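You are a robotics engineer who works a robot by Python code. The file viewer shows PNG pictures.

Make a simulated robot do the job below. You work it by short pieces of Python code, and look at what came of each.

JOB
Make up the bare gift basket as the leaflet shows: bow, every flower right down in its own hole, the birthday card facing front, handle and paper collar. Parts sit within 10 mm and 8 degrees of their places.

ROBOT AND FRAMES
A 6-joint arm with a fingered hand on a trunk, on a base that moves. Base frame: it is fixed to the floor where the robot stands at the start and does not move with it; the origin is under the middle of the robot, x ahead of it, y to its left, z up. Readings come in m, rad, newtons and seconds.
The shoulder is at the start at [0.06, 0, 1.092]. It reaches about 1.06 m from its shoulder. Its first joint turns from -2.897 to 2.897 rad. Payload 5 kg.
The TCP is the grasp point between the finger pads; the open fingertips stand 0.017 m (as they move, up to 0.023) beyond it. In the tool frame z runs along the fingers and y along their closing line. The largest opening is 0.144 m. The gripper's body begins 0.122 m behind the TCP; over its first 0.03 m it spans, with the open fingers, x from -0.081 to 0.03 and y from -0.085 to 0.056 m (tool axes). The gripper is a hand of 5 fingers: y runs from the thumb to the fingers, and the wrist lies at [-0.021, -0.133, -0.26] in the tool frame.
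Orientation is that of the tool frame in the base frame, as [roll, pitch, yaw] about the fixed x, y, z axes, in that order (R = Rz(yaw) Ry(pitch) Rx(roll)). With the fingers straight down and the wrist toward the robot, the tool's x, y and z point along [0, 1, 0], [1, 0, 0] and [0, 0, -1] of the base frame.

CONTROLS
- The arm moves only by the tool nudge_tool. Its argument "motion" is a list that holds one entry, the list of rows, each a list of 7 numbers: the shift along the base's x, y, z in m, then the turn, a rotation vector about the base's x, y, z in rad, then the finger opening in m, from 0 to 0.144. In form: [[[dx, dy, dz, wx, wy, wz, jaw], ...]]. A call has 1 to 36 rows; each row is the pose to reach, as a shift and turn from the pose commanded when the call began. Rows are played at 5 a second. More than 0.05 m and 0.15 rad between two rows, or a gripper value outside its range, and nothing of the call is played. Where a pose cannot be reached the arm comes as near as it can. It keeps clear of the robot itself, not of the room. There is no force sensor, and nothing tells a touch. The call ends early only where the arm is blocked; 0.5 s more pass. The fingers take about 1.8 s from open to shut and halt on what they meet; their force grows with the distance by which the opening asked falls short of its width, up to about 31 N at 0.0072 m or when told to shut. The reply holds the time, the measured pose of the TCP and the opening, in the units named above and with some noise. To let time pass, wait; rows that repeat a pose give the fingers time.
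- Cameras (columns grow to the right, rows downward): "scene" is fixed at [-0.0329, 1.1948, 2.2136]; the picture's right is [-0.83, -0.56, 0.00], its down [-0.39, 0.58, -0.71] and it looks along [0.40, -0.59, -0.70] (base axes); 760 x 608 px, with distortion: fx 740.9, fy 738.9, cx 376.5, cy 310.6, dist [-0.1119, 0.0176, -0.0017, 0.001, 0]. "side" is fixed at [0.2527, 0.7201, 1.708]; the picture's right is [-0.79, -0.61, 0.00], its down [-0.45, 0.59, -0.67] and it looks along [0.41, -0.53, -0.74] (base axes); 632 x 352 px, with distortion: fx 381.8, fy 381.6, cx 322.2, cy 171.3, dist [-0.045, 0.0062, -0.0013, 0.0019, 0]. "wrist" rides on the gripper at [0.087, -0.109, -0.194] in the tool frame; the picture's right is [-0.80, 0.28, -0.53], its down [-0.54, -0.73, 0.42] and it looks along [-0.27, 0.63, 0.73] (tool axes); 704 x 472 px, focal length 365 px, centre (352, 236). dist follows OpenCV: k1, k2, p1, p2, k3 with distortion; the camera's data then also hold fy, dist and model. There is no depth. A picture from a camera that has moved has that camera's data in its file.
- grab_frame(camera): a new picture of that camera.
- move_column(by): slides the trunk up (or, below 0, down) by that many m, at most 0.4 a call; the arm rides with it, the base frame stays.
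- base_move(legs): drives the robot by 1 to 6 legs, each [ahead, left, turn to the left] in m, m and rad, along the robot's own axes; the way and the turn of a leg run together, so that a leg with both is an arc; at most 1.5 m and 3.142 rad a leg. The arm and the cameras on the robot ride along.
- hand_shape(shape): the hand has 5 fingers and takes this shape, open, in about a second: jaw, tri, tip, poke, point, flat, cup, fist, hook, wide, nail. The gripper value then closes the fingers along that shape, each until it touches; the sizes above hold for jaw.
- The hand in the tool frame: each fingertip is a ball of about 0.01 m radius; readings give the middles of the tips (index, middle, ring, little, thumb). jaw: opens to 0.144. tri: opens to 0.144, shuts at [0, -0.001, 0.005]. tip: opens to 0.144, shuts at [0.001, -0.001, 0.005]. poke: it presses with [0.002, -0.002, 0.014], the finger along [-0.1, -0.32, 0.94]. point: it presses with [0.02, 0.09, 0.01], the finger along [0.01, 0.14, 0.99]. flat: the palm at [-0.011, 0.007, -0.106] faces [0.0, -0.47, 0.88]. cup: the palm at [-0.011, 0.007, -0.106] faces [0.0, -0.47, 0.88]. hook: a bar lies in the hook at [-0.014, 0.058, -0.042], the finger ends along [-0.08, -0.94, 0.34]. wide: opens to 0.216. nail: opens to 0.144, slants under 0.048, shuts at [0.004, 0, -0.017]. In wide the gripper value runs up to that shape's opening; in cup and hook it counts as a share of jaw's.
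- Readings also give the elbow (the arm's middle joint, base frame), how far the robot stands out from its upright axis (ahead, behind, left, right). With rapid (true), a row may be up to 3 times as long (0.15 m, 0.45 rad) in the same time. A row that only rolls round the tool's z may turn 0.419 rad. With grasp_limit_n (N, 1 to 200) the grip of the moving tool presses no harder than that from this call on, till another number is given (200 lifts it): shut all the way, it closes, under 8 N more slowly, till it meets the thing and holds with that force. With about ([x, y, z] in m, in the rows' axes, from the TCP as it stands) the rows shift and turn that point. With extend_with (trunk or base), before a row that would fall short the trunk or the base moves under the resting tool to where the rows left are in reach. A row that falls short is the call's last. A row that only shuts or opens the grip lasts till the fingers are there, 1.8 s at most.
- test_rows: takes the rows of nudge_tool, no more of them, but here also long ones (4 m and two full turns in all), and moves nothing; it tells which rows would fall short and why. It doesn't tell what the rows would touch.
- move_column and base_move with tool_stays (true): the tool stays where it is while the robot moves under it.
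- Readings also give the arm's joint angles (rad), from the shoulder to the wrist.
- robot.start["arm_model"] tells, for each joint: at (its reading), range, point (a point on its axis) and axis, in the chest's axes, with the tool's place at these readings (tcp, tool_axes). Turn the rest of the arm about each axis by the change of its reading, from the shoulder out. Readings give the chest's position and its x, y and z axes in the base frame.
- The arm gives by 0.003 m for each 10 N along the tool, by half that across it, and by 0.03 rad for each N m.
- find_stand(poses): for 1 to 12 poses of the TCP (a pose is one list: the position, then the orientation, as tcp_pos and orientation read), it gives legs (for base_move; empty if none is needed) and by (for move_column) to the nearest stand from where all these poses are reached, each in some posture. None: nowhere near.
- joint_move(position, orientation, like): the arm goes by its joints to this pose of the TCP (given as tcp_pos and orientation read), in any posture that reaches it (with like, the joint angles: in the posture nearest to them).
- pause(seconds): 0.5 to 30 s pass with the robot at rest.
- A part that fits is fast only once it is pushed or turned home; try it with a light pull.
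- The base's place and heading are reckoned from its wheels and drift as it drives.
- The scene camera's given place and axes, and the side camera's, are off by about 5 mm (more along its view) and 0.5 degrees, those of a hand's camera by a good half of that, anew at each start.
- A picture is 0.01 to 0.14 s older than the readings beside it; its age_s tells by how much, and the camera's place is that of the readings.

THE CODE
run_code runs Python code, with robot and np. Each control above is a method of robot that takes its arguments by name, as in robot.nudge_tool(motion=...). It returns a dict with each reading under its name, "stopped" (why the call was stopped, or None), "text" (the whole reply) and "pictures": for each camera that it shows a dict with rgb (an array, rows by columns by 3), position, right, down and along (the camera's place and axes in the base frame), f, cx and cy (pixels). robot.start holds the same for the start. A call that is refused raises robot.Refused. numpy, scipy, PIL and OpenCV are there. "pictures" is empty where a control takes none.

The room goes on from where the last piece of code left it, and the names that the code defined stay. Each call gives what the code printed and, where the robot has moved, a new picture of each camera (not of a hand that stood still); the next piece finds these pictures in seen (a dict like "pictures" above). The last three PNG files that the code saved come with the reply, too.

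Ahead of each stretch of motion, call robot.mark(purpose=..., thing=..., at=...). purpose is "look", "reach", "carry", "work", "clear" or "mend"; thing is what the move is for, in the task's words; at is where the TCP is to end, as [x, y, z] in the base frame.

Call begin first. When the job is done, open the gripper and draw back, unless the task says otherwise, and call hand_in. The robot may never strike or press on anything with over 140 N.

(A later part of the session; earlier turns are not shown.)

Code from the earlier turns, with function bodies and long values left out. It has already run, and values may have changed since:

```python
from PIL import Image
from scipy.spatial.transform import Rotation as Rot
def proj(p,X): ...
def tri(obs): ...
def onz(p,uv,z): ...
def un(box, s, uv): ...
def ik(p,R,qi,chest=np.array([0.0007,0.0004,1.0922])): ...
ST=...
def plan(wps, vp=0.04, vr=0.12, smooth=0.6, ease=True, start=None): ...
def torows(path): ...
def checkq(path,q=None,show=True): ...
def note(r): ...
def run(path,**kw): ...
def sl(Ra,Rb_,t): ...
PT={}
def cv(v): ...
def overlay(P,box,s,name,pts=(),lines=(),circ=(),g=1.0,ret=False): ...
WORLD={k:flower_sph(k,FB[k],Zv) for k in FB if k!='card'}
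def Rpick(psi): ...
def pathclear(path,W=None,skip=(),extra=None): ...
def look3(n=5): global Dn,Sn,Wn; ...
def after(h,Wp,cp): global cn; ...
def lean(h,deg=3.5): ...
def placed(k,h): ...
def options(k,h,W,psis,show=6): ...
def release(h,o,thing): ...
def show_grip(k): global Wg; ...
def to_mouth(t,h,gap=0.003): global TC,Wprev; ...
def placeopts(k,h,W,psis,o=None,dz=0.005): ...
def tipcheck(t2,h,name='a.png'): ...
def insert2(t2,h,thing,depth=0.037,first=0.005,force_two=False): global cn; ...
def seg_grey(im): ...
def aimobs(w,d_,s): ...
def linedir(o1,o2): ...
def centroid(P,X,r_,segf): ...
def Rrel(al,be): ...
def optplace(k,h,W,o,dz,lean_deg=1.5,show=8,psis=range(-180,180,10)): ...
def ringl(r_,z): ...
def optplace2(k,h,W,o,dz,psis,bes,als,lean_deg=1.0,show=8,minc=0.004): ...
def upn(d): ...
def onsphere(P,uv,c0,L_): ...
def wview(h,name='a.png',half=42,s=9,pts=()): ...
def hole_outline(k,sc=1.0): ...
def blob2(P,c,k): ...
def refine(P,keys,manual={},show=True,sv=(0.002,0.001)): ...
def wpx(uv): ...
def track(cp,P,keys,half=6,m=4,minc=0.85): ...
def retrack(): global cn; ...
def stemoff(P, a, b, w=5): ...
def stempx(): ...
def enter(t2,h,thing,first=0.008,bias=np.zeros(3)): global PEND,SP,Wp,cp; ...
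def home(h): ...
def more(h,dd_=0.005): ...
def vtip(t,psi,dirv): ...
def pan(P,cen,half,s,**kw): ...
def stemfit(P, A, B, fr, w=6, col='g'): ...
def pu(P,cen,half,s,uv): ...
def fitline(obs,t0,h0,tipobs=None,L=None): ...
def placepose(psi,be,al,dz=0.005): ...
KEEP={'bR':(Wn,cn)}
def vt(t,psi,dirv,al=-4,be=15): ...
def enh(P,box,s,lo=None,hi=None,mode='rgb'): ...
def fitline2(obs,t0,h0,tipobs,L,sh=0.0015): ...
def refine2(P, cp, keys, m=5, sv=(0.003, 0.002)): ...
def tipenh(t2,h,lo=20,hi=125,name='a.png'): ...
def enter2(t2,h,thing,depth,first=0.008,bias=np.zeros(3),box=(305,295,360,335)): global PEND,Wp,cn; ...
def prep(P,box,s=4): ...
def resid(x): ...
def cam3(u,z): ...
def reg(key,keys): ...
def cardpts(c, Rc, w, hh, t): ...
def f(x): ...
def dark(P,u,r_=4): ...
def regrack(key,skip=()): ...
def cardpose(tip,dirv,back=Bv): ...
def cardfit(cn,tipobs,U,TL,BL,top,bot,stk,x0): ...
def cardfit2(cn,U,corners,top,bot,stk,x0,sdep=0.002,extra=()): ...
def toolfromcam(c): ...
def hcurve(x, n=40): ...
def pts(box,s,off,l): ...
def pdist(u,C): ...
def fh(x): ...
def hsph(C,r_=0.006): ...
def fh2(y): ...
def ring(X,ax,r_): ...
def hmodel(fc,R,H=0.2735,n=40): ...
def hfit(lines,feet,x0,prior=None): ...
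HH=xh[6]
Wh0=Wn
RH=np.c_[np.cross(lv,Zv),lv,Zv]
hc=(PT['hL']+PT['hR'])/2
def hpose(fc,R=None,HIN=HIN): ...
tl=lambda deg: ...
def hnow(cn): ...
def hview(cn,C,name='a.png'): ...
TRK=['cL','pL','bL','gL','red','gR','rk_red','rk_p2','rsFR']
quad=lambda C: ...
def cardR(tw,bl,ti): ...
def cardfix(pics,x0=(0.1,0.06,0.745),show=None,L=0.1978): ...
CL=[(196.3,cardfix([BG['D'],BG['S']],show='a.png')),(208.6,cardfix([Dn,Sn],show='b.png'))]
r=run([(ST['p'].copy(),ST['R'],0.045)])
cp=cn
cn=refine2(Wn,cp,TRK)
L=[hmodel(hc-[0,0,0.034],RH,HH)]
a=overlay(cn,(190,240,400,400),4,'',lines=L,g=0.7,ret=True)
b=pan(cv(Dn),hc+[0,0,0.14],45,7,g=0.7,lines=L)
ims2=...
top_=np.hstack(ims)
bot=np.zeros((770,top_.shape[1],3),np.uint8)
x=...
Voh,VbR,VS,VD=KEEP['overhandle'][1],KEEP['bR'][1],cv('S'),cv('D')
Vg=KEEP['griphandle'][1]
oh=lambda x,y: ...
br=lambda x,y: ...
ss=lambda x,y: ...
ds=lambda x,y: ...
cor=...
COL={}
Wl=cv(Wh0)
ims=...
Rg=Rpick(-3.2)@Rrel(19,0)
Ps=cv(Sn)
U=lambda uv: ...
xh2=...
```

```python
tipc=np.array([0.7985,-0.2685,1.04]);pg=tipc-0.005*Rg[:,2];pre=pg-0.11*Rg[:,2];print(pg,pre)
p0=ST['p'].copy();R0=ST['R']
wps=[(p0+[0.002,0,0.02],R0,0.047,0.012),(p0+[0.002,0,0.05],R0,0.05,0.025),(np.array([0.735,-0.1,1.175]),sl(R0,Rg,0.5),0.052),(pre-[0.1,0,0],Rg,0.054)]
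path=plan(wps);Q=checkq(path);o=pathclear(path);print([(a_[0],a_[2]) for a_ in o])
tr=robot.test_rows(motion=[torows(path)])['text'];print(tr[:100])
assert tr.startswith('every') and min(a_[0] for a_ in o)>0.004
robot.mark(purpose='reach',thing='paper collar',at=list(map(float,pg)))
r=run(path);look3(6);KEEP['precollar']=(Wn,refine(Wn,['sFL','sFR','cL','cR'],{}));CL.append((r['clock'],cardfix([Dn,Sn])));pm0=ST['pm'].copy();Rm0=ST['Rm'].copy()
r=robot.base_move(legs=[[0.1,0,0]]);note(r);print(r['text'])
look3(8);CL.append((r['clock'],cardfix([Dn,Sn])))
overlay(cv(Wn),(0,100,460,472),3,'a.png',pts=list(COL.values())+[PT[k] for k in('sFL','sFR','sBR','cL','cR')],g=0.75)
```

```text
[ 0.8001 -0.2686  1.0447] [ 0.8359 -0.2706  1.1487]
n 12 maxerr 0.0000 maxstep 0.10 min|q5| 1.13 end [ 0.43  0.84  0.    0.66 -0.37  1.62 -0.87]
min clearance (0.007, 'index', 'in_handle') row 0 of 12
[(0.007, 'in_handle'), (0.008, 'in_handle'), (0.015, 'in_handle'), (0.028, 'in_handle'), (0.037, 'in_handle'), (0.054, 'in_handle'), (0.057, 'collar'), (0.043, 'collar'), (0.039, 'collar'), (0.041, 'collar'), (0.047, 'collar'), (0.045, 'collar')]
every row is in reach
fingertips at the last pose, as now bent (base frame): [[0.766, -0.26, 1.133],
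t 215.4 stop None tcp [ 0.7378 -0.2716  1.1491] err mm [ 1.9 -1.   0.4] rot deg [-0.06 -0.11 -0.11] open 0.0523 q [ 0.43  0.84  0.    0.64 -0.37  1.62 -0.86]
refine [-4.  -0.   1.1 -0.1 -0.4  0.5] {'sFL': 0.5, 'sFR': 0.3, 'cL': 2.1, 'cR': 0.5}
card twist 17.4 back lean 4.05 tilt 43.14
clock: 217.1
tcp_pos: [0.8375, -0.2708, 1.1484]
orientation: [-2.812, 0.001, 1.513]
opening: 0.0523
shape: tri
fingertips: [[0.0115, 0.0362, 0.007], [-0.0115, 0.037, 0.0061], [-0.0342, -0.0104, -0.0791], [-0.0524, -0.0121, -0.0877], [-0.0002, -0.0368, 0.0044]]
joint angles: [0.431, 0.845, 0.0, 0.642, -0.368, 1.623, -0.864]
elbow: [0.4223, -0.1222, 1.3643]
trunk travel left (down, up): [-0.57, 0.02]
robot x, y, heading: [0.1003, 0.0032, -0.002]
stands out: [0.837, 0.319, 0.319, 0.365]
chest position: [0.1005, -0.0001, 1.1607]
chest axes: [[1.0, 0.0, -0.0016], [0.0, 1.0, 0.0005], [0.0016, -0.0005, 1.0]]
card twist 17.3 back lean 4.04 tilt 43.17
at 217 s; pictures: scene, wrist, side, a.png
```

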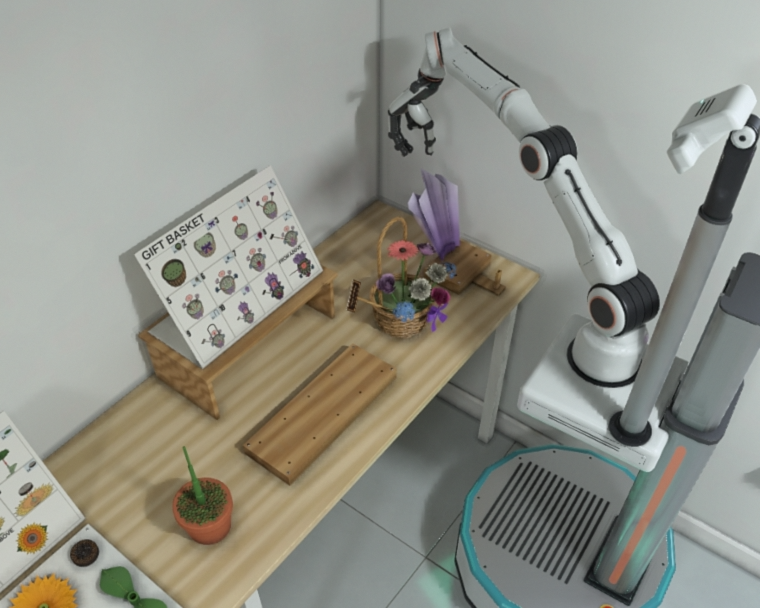

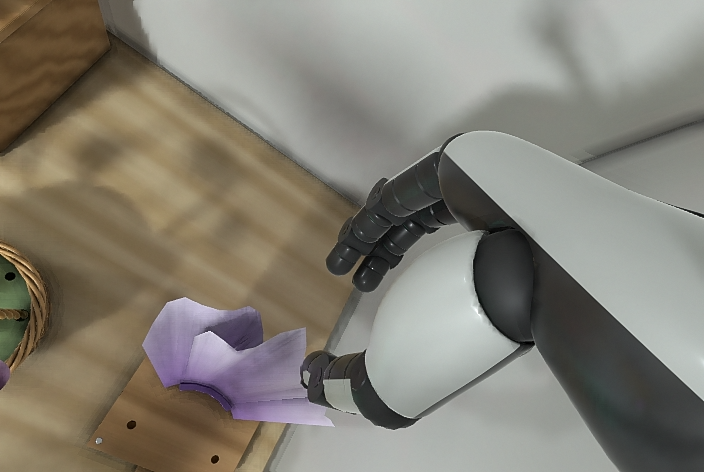

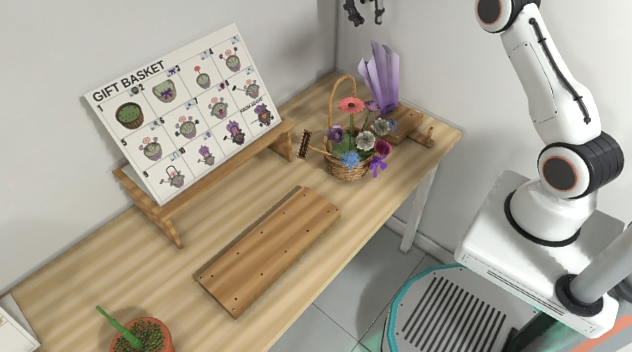

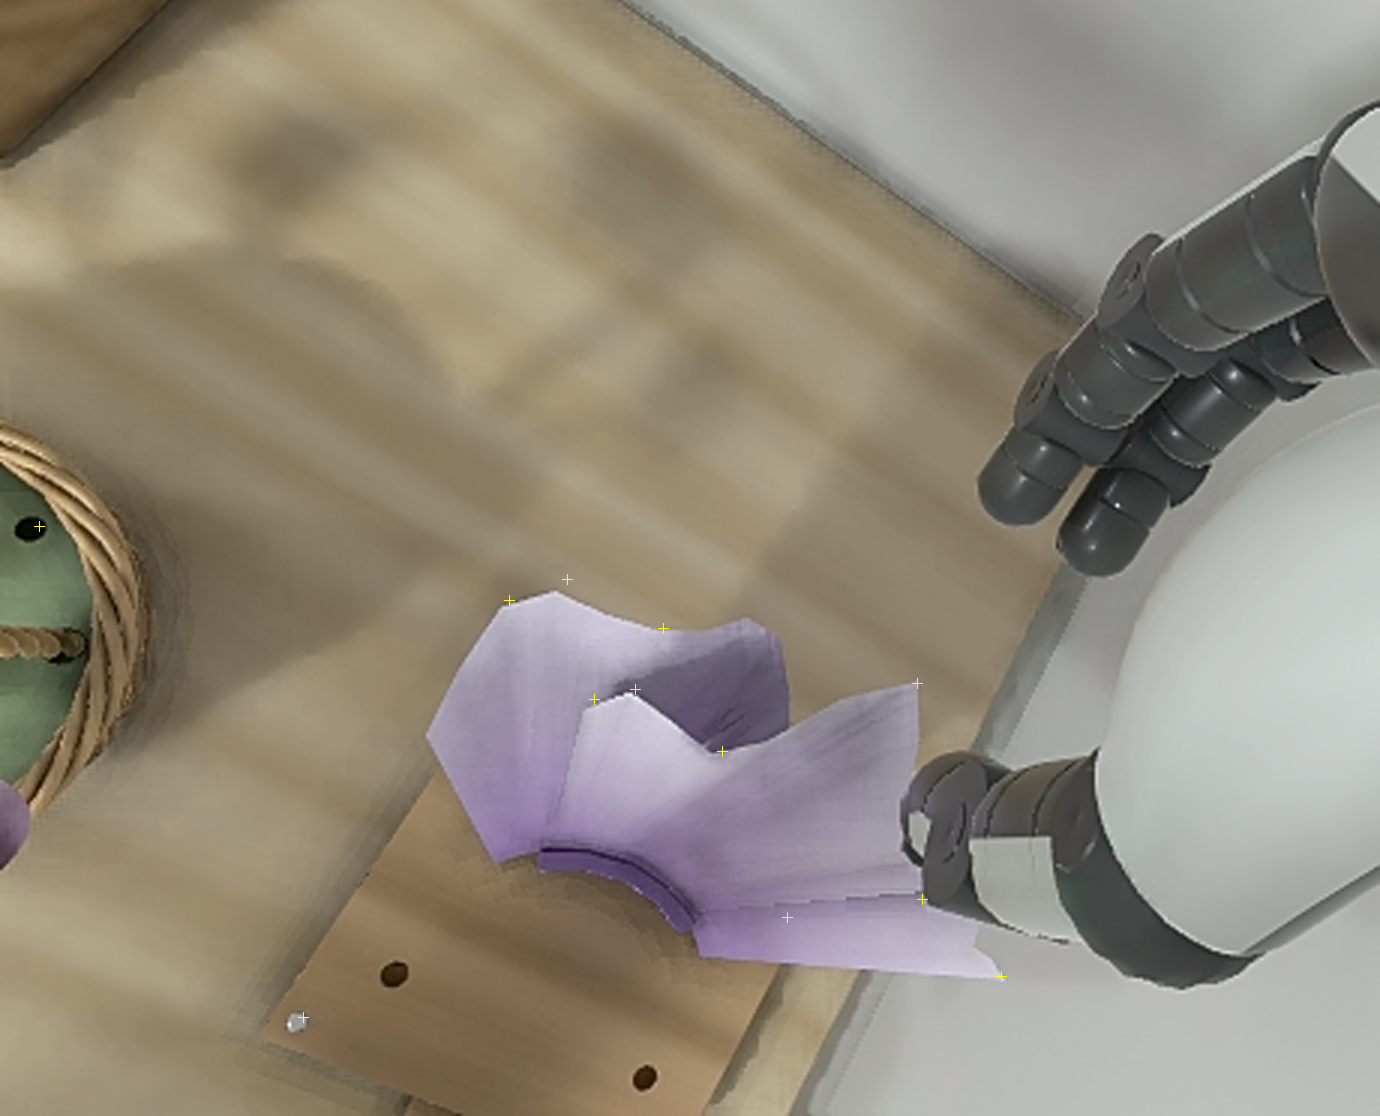

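```python
ST['p']=ST['p']+np.array([0.1,0,0]);PT['shL']=np.array([0.6557,-0.2061,0.8324]);PT['shR']=np.array([0.6498,-0.3154,0.8324])
U=lambda uv:np.array(un((0,100),3,uv));c0=cv(Wn)
# tie the stand's holes down with the two earlier views
Wl=refine(Wh0,['sFL','sFR','cR'],{});Pp=KEEP['precollar'][0];Wp_=refine(Pp,['sFL','sFR','cR'],{})
for k in('shL','shR'):print(k,[np.round(onz(c,dark(P,proj(c,PT[k])[0],5),0.8324),4) for P,c in((Wh0,Wl),(Pp,Wp_))])
man={'cR':dark(Wn,U((30,528)),6),'shL':dark(Wn,U((394,974)),6),'shR':dark(Wn,U((644,1077)),6),'sFL':U((296,1022))}
cn=refine(Wn,[],man,sv=(0.003,0.004));pt,Rt_=toolfromcam(cn);print('hand seen - commanded',(pt-ST['p'])*1000,np.degrees(Rot.from_matrix(Rt_@ST['R'].T).as_rotvec()));KEEP['overcollar']=(Wn,cn)
overlay(Wp_,(130,130,400,400),4,'a.png',pts=list(COL.values()),g=0.75);overlay(cn,(130,280,350,440),5,'b.png',pts=list(COL.values()),g=0.75)
```

```text
refine [-1.1  0.1  0.1 -0.1 -0.3  0.1] {'sFL': 0.4, 'sFR': 0.1, 'cR': 0.0}
refine [-2.8 -0.5 -0.3  0.  -0.9  0.6] {'sFL': 0.2, 'sFR': 0.3, 'cR': 0.0}
shL [array([ 0.6546, -0.2063,  0.8324]), array([ 0.6551, -0.2064,  0.8324])]
shR [array([ 0.649 , -0.3166,  0.8324]), array([ 0.649 , -0.3168,  0.8324])]
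refine [-1.   0.3  1.   0.6 -0.4  2.8] {'cR': 0.0, 'shL': 0.2, 'shR': 0.1, 'sFL': 0.3}
hand seen - commanded [ 3.3771 -1.1978 -2.4934] [-0.0443 -0.1323 -0.0357]
at 217 s; pictures: a.png, b.png
```

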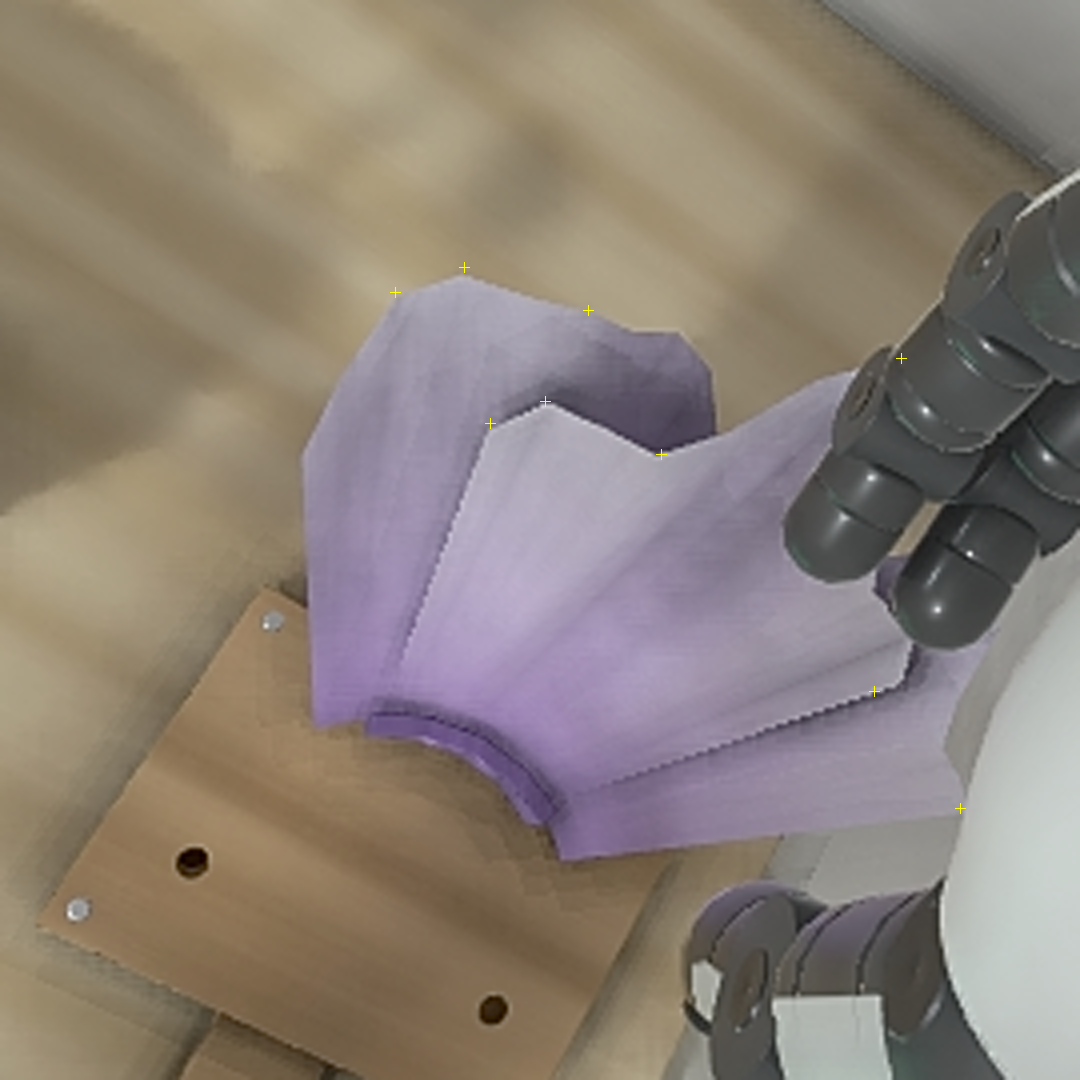

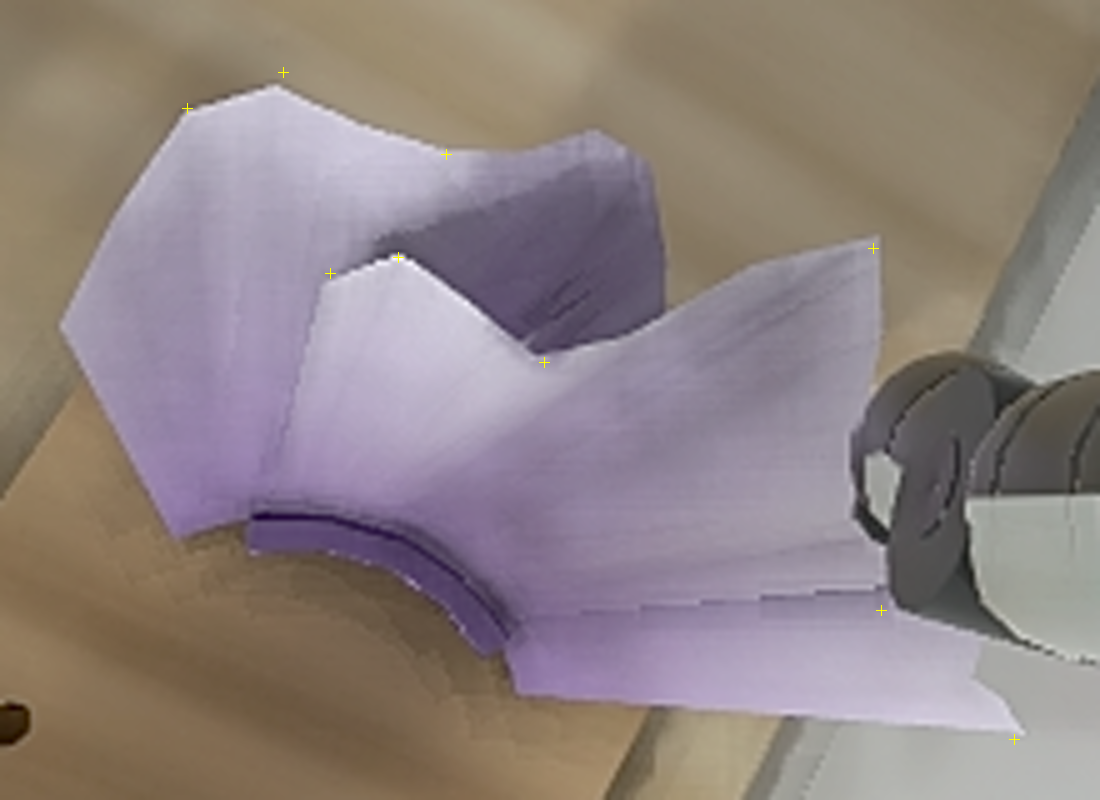

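```python
PT['shL']=np.array([0.6549,-0.2063,0.8324]);PT['shR']=np.array([0.649,-0.3167,0.8324])
cn=refine(Wn,[],man,sv=(0.003,0.004));KEEP['overcollar']=(Wn,cn);pt,Rt_=toolfromcam(cn);OFF=pt-ST['p'];print('hand seen - commanded',OFF*1000)
oc=lambda x,y:(cn,un((130,280),5,(x,y)));pc=lambda x,y:(Wp_,un((130,130),4,(x,y)));w3=lambda x,y:(cv('W3'),un((0,150),4,(x,y)));w4=lambda x,y:(cv('W4'),un((0,140),4,(x-600,y)))
cor={'TFL':[oc(248,555),w3(192,428),w4(737,405)],'TBL':[oc(251,520),w3(140,418),w4(682,400)],'TFR':[oc(487,657),w3(432,175),w4(1040,133)],'TBR':[oc(508,643),w3(408,157),w4(1012,110)],
'PL':[oc(180,540),pc(317,728),w3(176,543),w4(725,548),oh(83,620)],'PR':[oc(518,693),pc(562,860),w3(526,190),w4(1141,152),oh(320,760)],
'Li1':[oc(597,130),pc(680,333),oh(497,140)],'Li2':[oc(648,163),pc(710,372),oh(515,190)],'Lo':[oc(62,328),pc(303,460),oh(155,262)],'L1':[oc(277,86),pc(462,276),oh(312,63),br(862,328)],'L0':[oc(188,113),pc(398,298),oh(247,86),br(840,385)],
'Cp':[oc(880,236),oh(740,100),ss(148,858),ds(667,888)],'Cn':[oc(535,355),pc(660,456),oh(515,207),br(1125,182)],'CL2':[oc(400,255),pc(547,403),oh(390,185),br(1013,320)],'Rc':[oc(1023,733),br(1690,332),ss(403,980),ds(868,1015)]}
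for k,o in cor.items():X,e=tri(o);COL[k]=X;print(k,X,np.round(np.abs(e).max(),1))
for n,x_ in(('index',[0.012,0.037,0.005]),('middle',[-0.012,0.037,0.005]),('thumb',[0,-0.037,0.004])):print(n,pg+Rg@np.array(x_))
```

```text
refine [-0.1 -1.4  0.1  1.1 -0.7  1.1] {'cR': 0.1, 'shL': 0.2, 'shR': 0.3, 'sFL': 0.3}
hand seen - commanded [ 3.1254 -1.3367 -0.6194]
TFL [ 0.7119 -0.2332  0.8623] 1.7
TBL [ 0.7188 -0.2308  0.8625] 0.6
TFR [ 0.7099 -0.2963  0.8632] 0.9
TBR [ 0.7152 -0.2982  0.8642] 1.4
PL [ 0.7075 -0.2183  0.8483] 1.0
PR [ 0.7022 -0.3111  0.848 ] 0.3
Li1 [ 0.8234 -0.2355  1.0298] 0.4
Li2 [ 0.8229 -0.2486  1.0173] 0.6
Lo [ 0.7584 -0.176   0.9958] 1.2
L1 [ 0.808  -0.1847  1.0319] 1.2
L0 [ 0.7982 -0.1749  1.0234] 0.8
Cp [ 0.8231 -0.2715  1.0905] 1.2
Cn [ 0.7874 -0.2399  1.0559] 1.2
CL2 [ 0.7918 -0.2154  1.0308] 1.2
Rc [ 0.7574 -0.368   1.0035] 1.6
index [ 0.8341 -0.2585  1.028 ]
middle [ 0.8328 -0.2824  1.028 ]
thumb [ 0.7639 -0.2666  1.053 ]
at 217 s; pictures: none, as the robot has not moved
```

```python
tipc=np.array([0.8,-0.2702,1.041]);pg=tipc-0.005*Rg[:,2]-OFF
robot.mark(purpose='reach',thing='paper collar',at=list(map(float,pg)))
path=plan([(pg-0.04*Rg[:,2],Rg,0.05,0.025),(pg,Rg,0.042,0.014)],smooth=0.4);checkq(path);path.append((pg,Rg,0.0))
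W_a=Wn;r=run(path,grasp_limit_n=15);print(r['fingertips']);cp=cn;look3(8);Wg=Wn;c0=cv(Wn)
man={k:dark(Wn,proj(c0,PT[k])[0],7) for k in('shL',)}
overlay(c0,(60,200,440,472),3,'a.png',pts=list(COL.values())+[PT['shL'],PT['shR'],PT['sFL']],g=0.75);Pd,Ps=cv(Dn),cv(Sn)
ims=[overlay(Ps,(390,140,480,280),6,'',g=0.8,ret=True,pts=list(COL.values())),overlay(Pd,(335,5,425,145),6,'',g=0.8,ret=True,pts=list(COL.values()))];Image.fromarray(np.hstack(ims)).save('b.png')
```

```text
n 7 maxerr 0.0000 maxstep 0.13 min|q5| 1.19 end [ 0.45  0.69  0.    1.15 -0.19  1.19 -0.78]
t 220.9 stop None tcp [ 0.7982 -0.2702  1.0456] err mm [-0.3 -1.2 -0.7] rot deg [-0.06 -0.11 -0.11] open 0.0048 q [ 0.45  0.69  0.    1.15 -0.18  1.19 -0.78]
[[0.0112, 0.0092, 0.0068], [-0.0127, 0.0084, 0.0059], [-0.0358, -0.0095, -0.0823], [-0.0508, -0.0126, -0.0912], [-0.0001, -0.0207, 0.0041]]
at 221 s; pictures: scene, wrist, side, a.png, b.png
```

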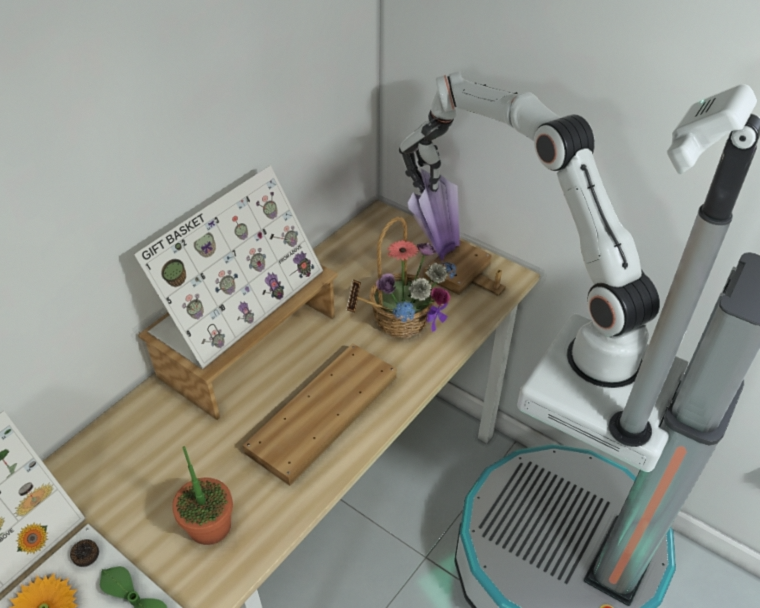

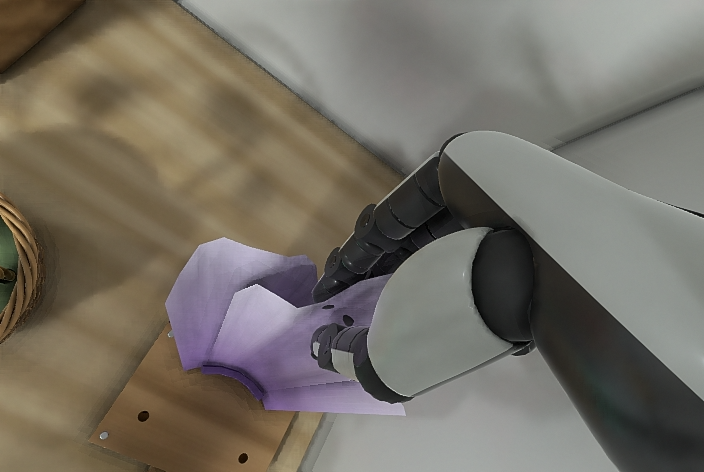

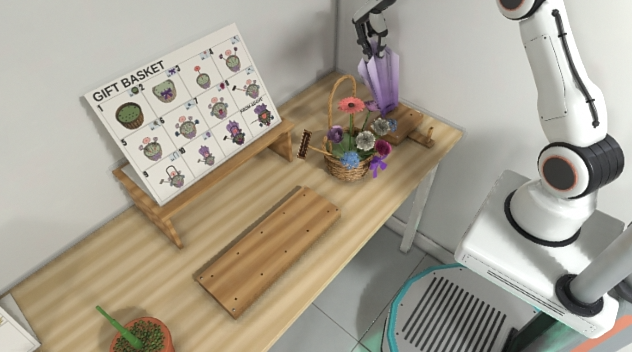

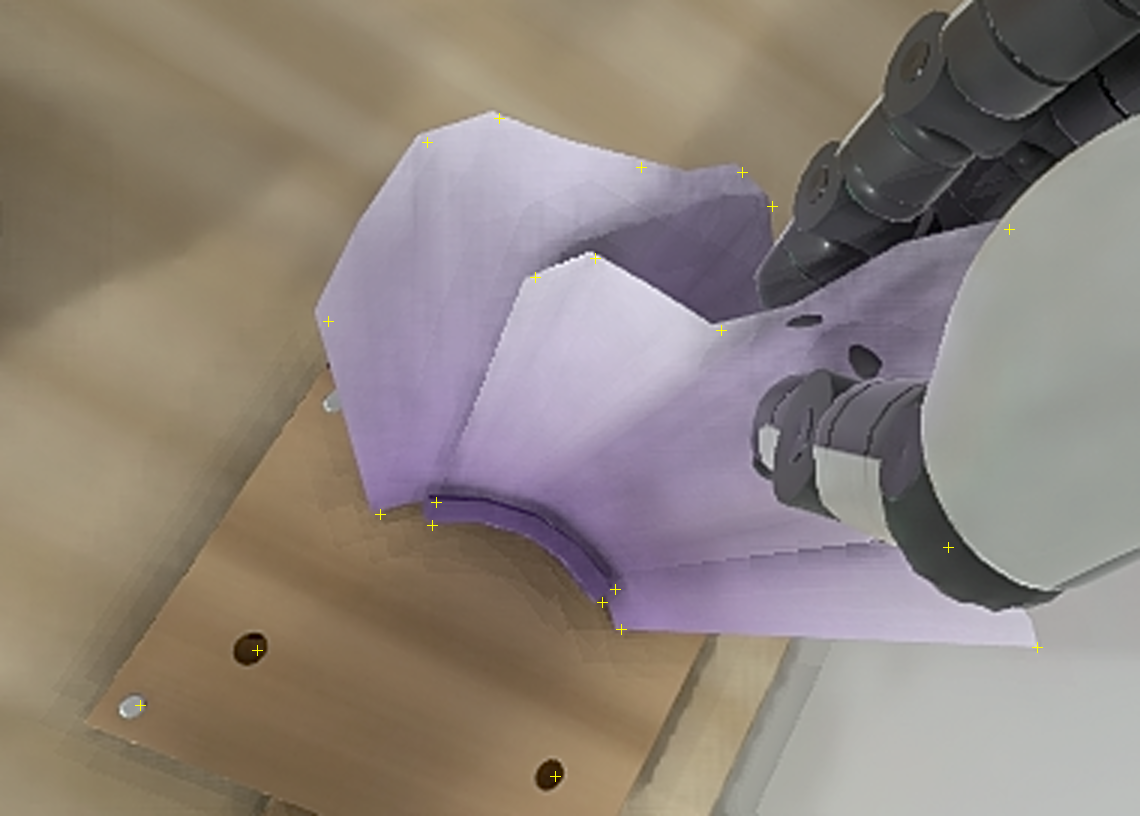

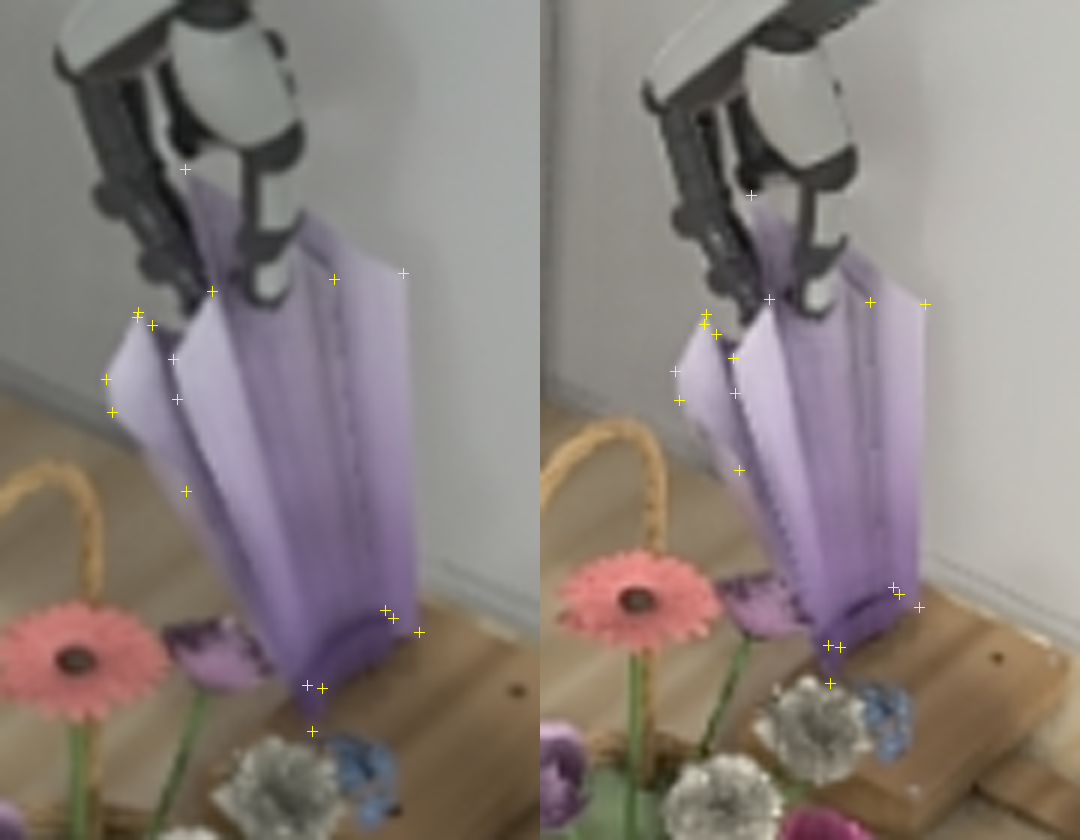

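```python
pe=ST['p']-0.007*Rg[:,1];robot.mark(purpose='reach',thing='paper collar',at=list(map(float,pe)))
W_a=Wn;path=plan([(pe,Rg,0.0,0.003)],smooth=0.3);r=run(path);print(r['fingertips']);look3(8);c0=cv(Wn)
man={'shL':dark(Wn,proj(c0,PT['shL'])[0]+[-2,0],7),'shR':dark(Wn,proj(c0,PT['shR'])[0]+[-2,0],7)}
cn=refine(Wn,['sFL'],man,sv=(0.003,0.004))
overlay(cn,(60,200,440,472),3,'a.png',pts=list(COL.values())+[PT['shL'],PT['shR'],PT['sFL']],g=0.75)
```

```text
t 222.0 stop None tcp [ 0.7929 -0.2689  1.0479] err mm [ 1.  -0.3 -0.7] rot deg [-0.01 -0.23 -0.17] open 0.0043 q [ 0.46  0.67  0.    1.18 -0.18  1.18 -0.78]
[[0.0112, 0.0096, 0.0051], [-0.0122, 0.0069, 0.0056], [-0.0362, -0.0075, -0.092], [-0.052, -0.0083, -0.1], [-0.0001, -0.0207, 0.0041]]
refine [-0.  -0.3 -0.   1.  -1.1 -0.9] {'sFL': 0.4, 'shL': 0.1, 'shR': 0.0}
at 222 s; pictures: scene, wrist, side, a.png
```

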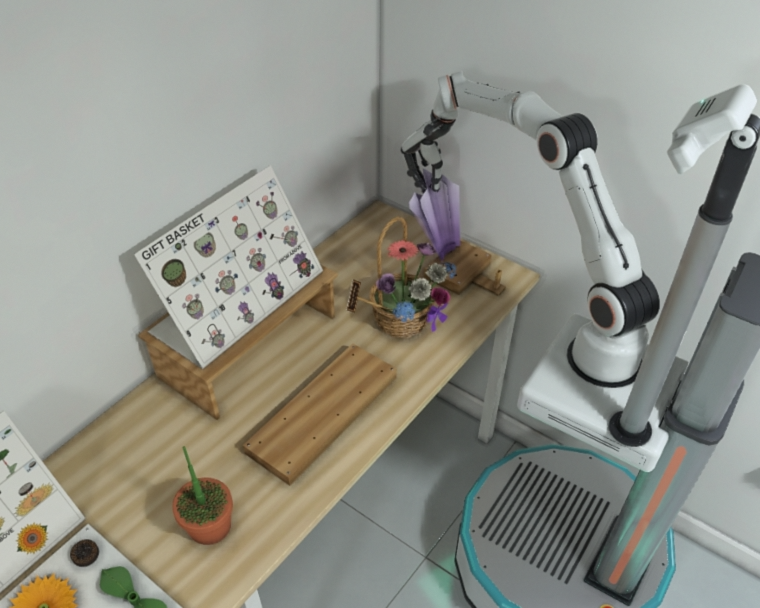

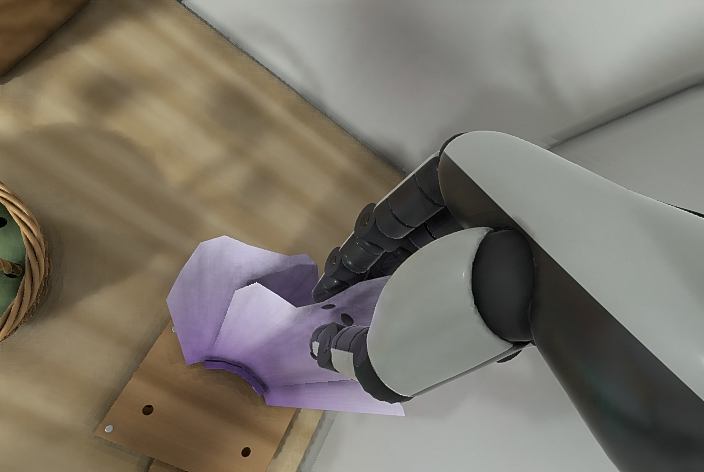

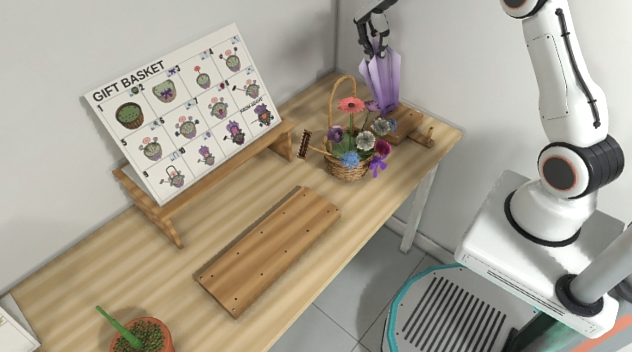

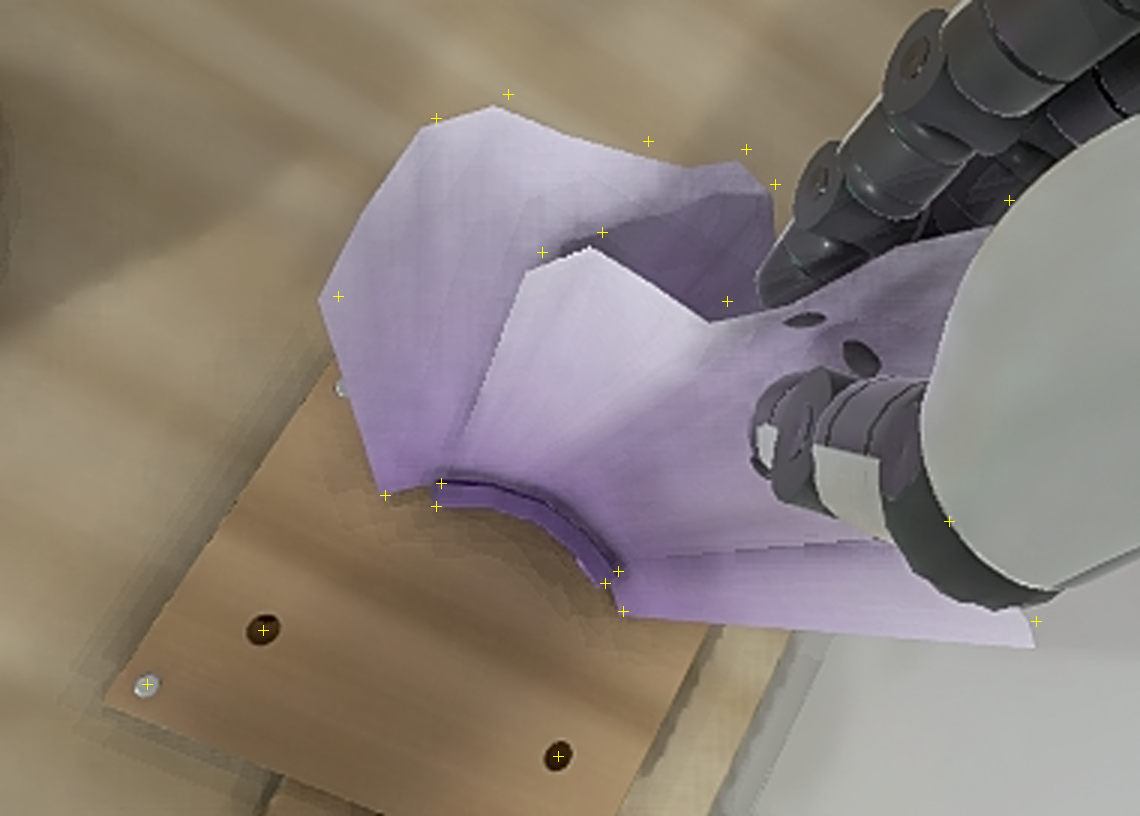

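```python
KEEP['gripcollar']=(Wn,cn);Wg=Wn;p0=ST['p'].copy()
robot.mark(purpose='carry',thing='paper collar',at=list(map(float,p0+[0,0,0.115])))
path=plan([(p0+[0,0,0.012],Rg,None,0.006),(p0+[0,0,0.04],Rg,None,0.014),(p0+[0,0,0.115],Rg,None,0.03)]);checkq(path)
r=run(path);print(r['fingertips']);look3(10);c0=cv(Wn)
man={'shL':dark(Wn,proj(c0,PT['shL'])[0]+[-2,0],6),'shR':dark(Wn,proj(c0,PT['shR'])[0]+[-2,0],6),'cR':dark(Wn,proj(c0,PT['cR'])[0]+[-2,0],6)}
cn=refine(Wn,['sFL'],man,sv=(0.003,0.004));KEEP['liftcollar']=(Wn,cn);Pd,Ps=cv(Dn),cv(Sn);CL.append((r['clock'],cardfix([Dn,Sn])))
overlay(cn,(60,200,440,472),3,'a.png',pts=[PT['shL'],PT['shR'],PT['sFL']],g=0.75)
X=np.array([0.72,-0.265,0.94]);Image.fromarray(np.hstack([pan(P,X,30,13,g=0.7) for P in(Pd,Ps)])).save('b.png')
```

```text
n 8 maxerr 0.0000 maxstep 0.08 min|q5| 1.18 end [ 0.45  0.65  0.    0.93 -0.31  1.51 -0.86]
t 224.1 stop None tcp [ 0.7929 -0.2696  1.1632] err mm [ 1.  -1.  -0.4] rot deg [-0.01 -0.17 -0.28] open 0.0038 q [ 0.46  0.65  0.    0.93 -0.31  1.51 -0.86]
[[0.0112, 0.0096, 0.0051], [-0.0122, 0.0069, 0.0056], [-0.0362, -0.0059, -0.0929], [-0.053, -0.0078, -0.0999], [0.0008, -0.0205, 0.004]]
refine [-0.1 -0.3  0.1  0.8 -1.8  0.8] {'sFL': 0.3, 'shL': 0.3, 'shR': 0.2, 'cR': 0.1}
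card twist 17.6 back lean 4.02 tilt 43.18
at 224 s; pictures: scene, wrist, side, a.png, b.png
```

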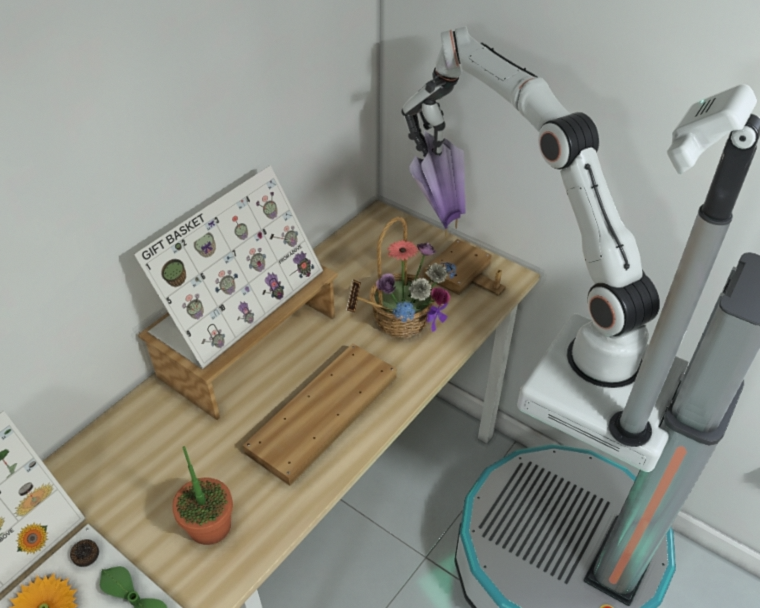

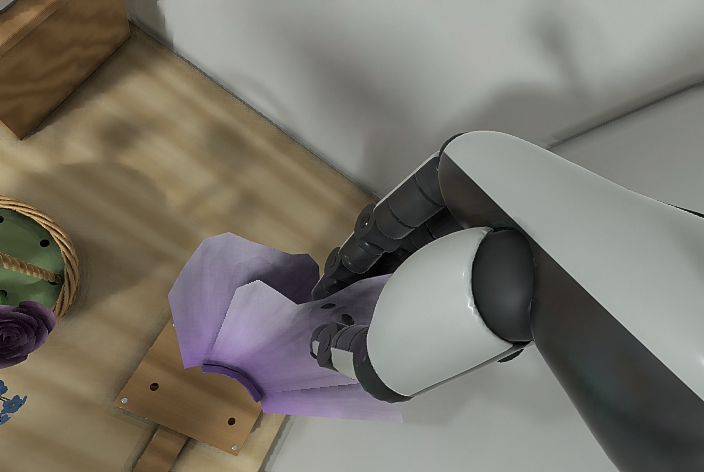

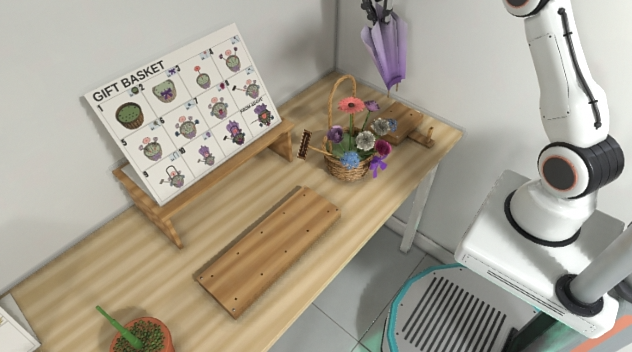

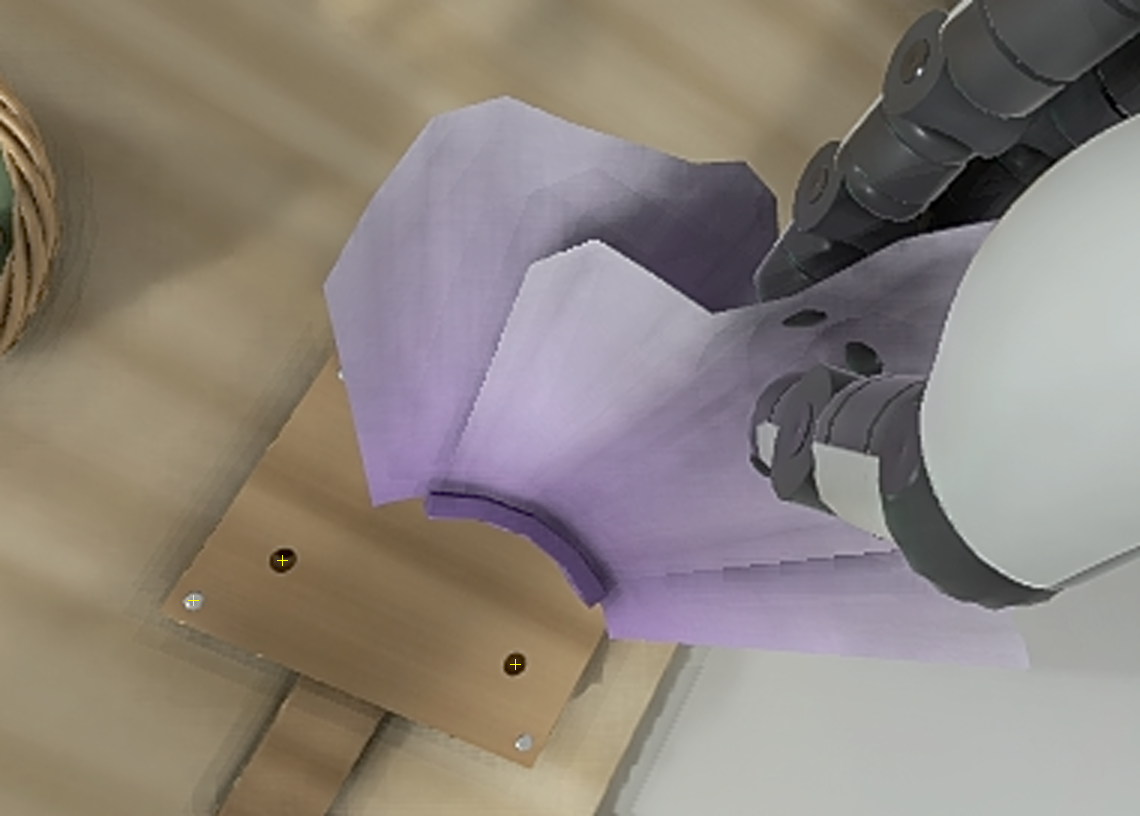

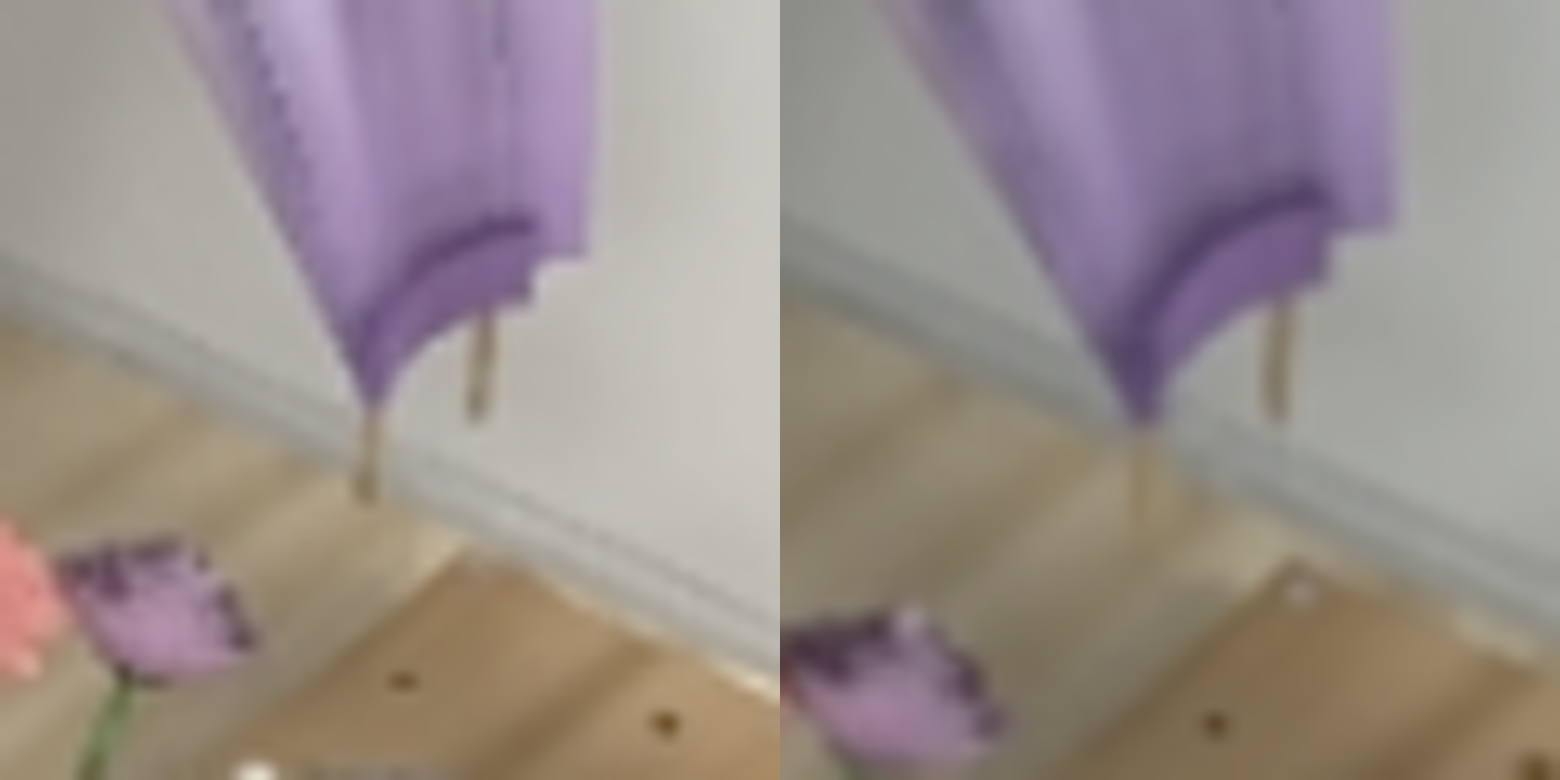

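```python
Vl=KEEP['liftcollar'][1];Voc=KEEP['overcollar'][1];Vgc=KEEP['gripcollar'][1]
a=overlay(Vl,(175,350,275,420),9,'',g=0.6,ret=True);b=overlay(Voc,(155,368,255,438),9,'',g=0.6,ret=True);c=overlay(Wp_,(190,290,290,360),9,'',g=0.6,ret=True);d_=overlay(Voh,(232,245,332,315),9,'',g=0.6,ret=True)
Image.fromarray(np.vstack([np.hstack([a,b]),np.hstack([c,d_])])).save('a.png')
X=np.array([0.72,-0.265,0.945]);XC=X.copy();Image.fromarray(np.hstack([pan(P,X,18,22,g=0.8) for P in(Pd,Ps)])).save('b.png');PdL,PsL=Pd,Ps
print([onz(P,pu(P,np.array([0.72,-0.265,0.94]),30,13,uv),0.8324) for P,uv in((Pd,(402,682)),(Ps,(1214-780,724)),(Pd,(665,722)))],PT['shR'],np.linalg.norm(PT['cL']-PT['cR']),PT['cL'],PT['cR'])
```

```text
[array([ 0.716 , -0.2871,  0.8324]), array([ 0.7167, -0.2888,  0.8324]), array([ 0.65  , -0.3166,  0.8324])] [ 0.649  -0.3167  0.8324] 0.04808745368579182 [0.7588 0.0218 0.876 ] [ 0.7563 -0.0262  0.876 ]
at 224 s; pictures: a.png, b.png
```

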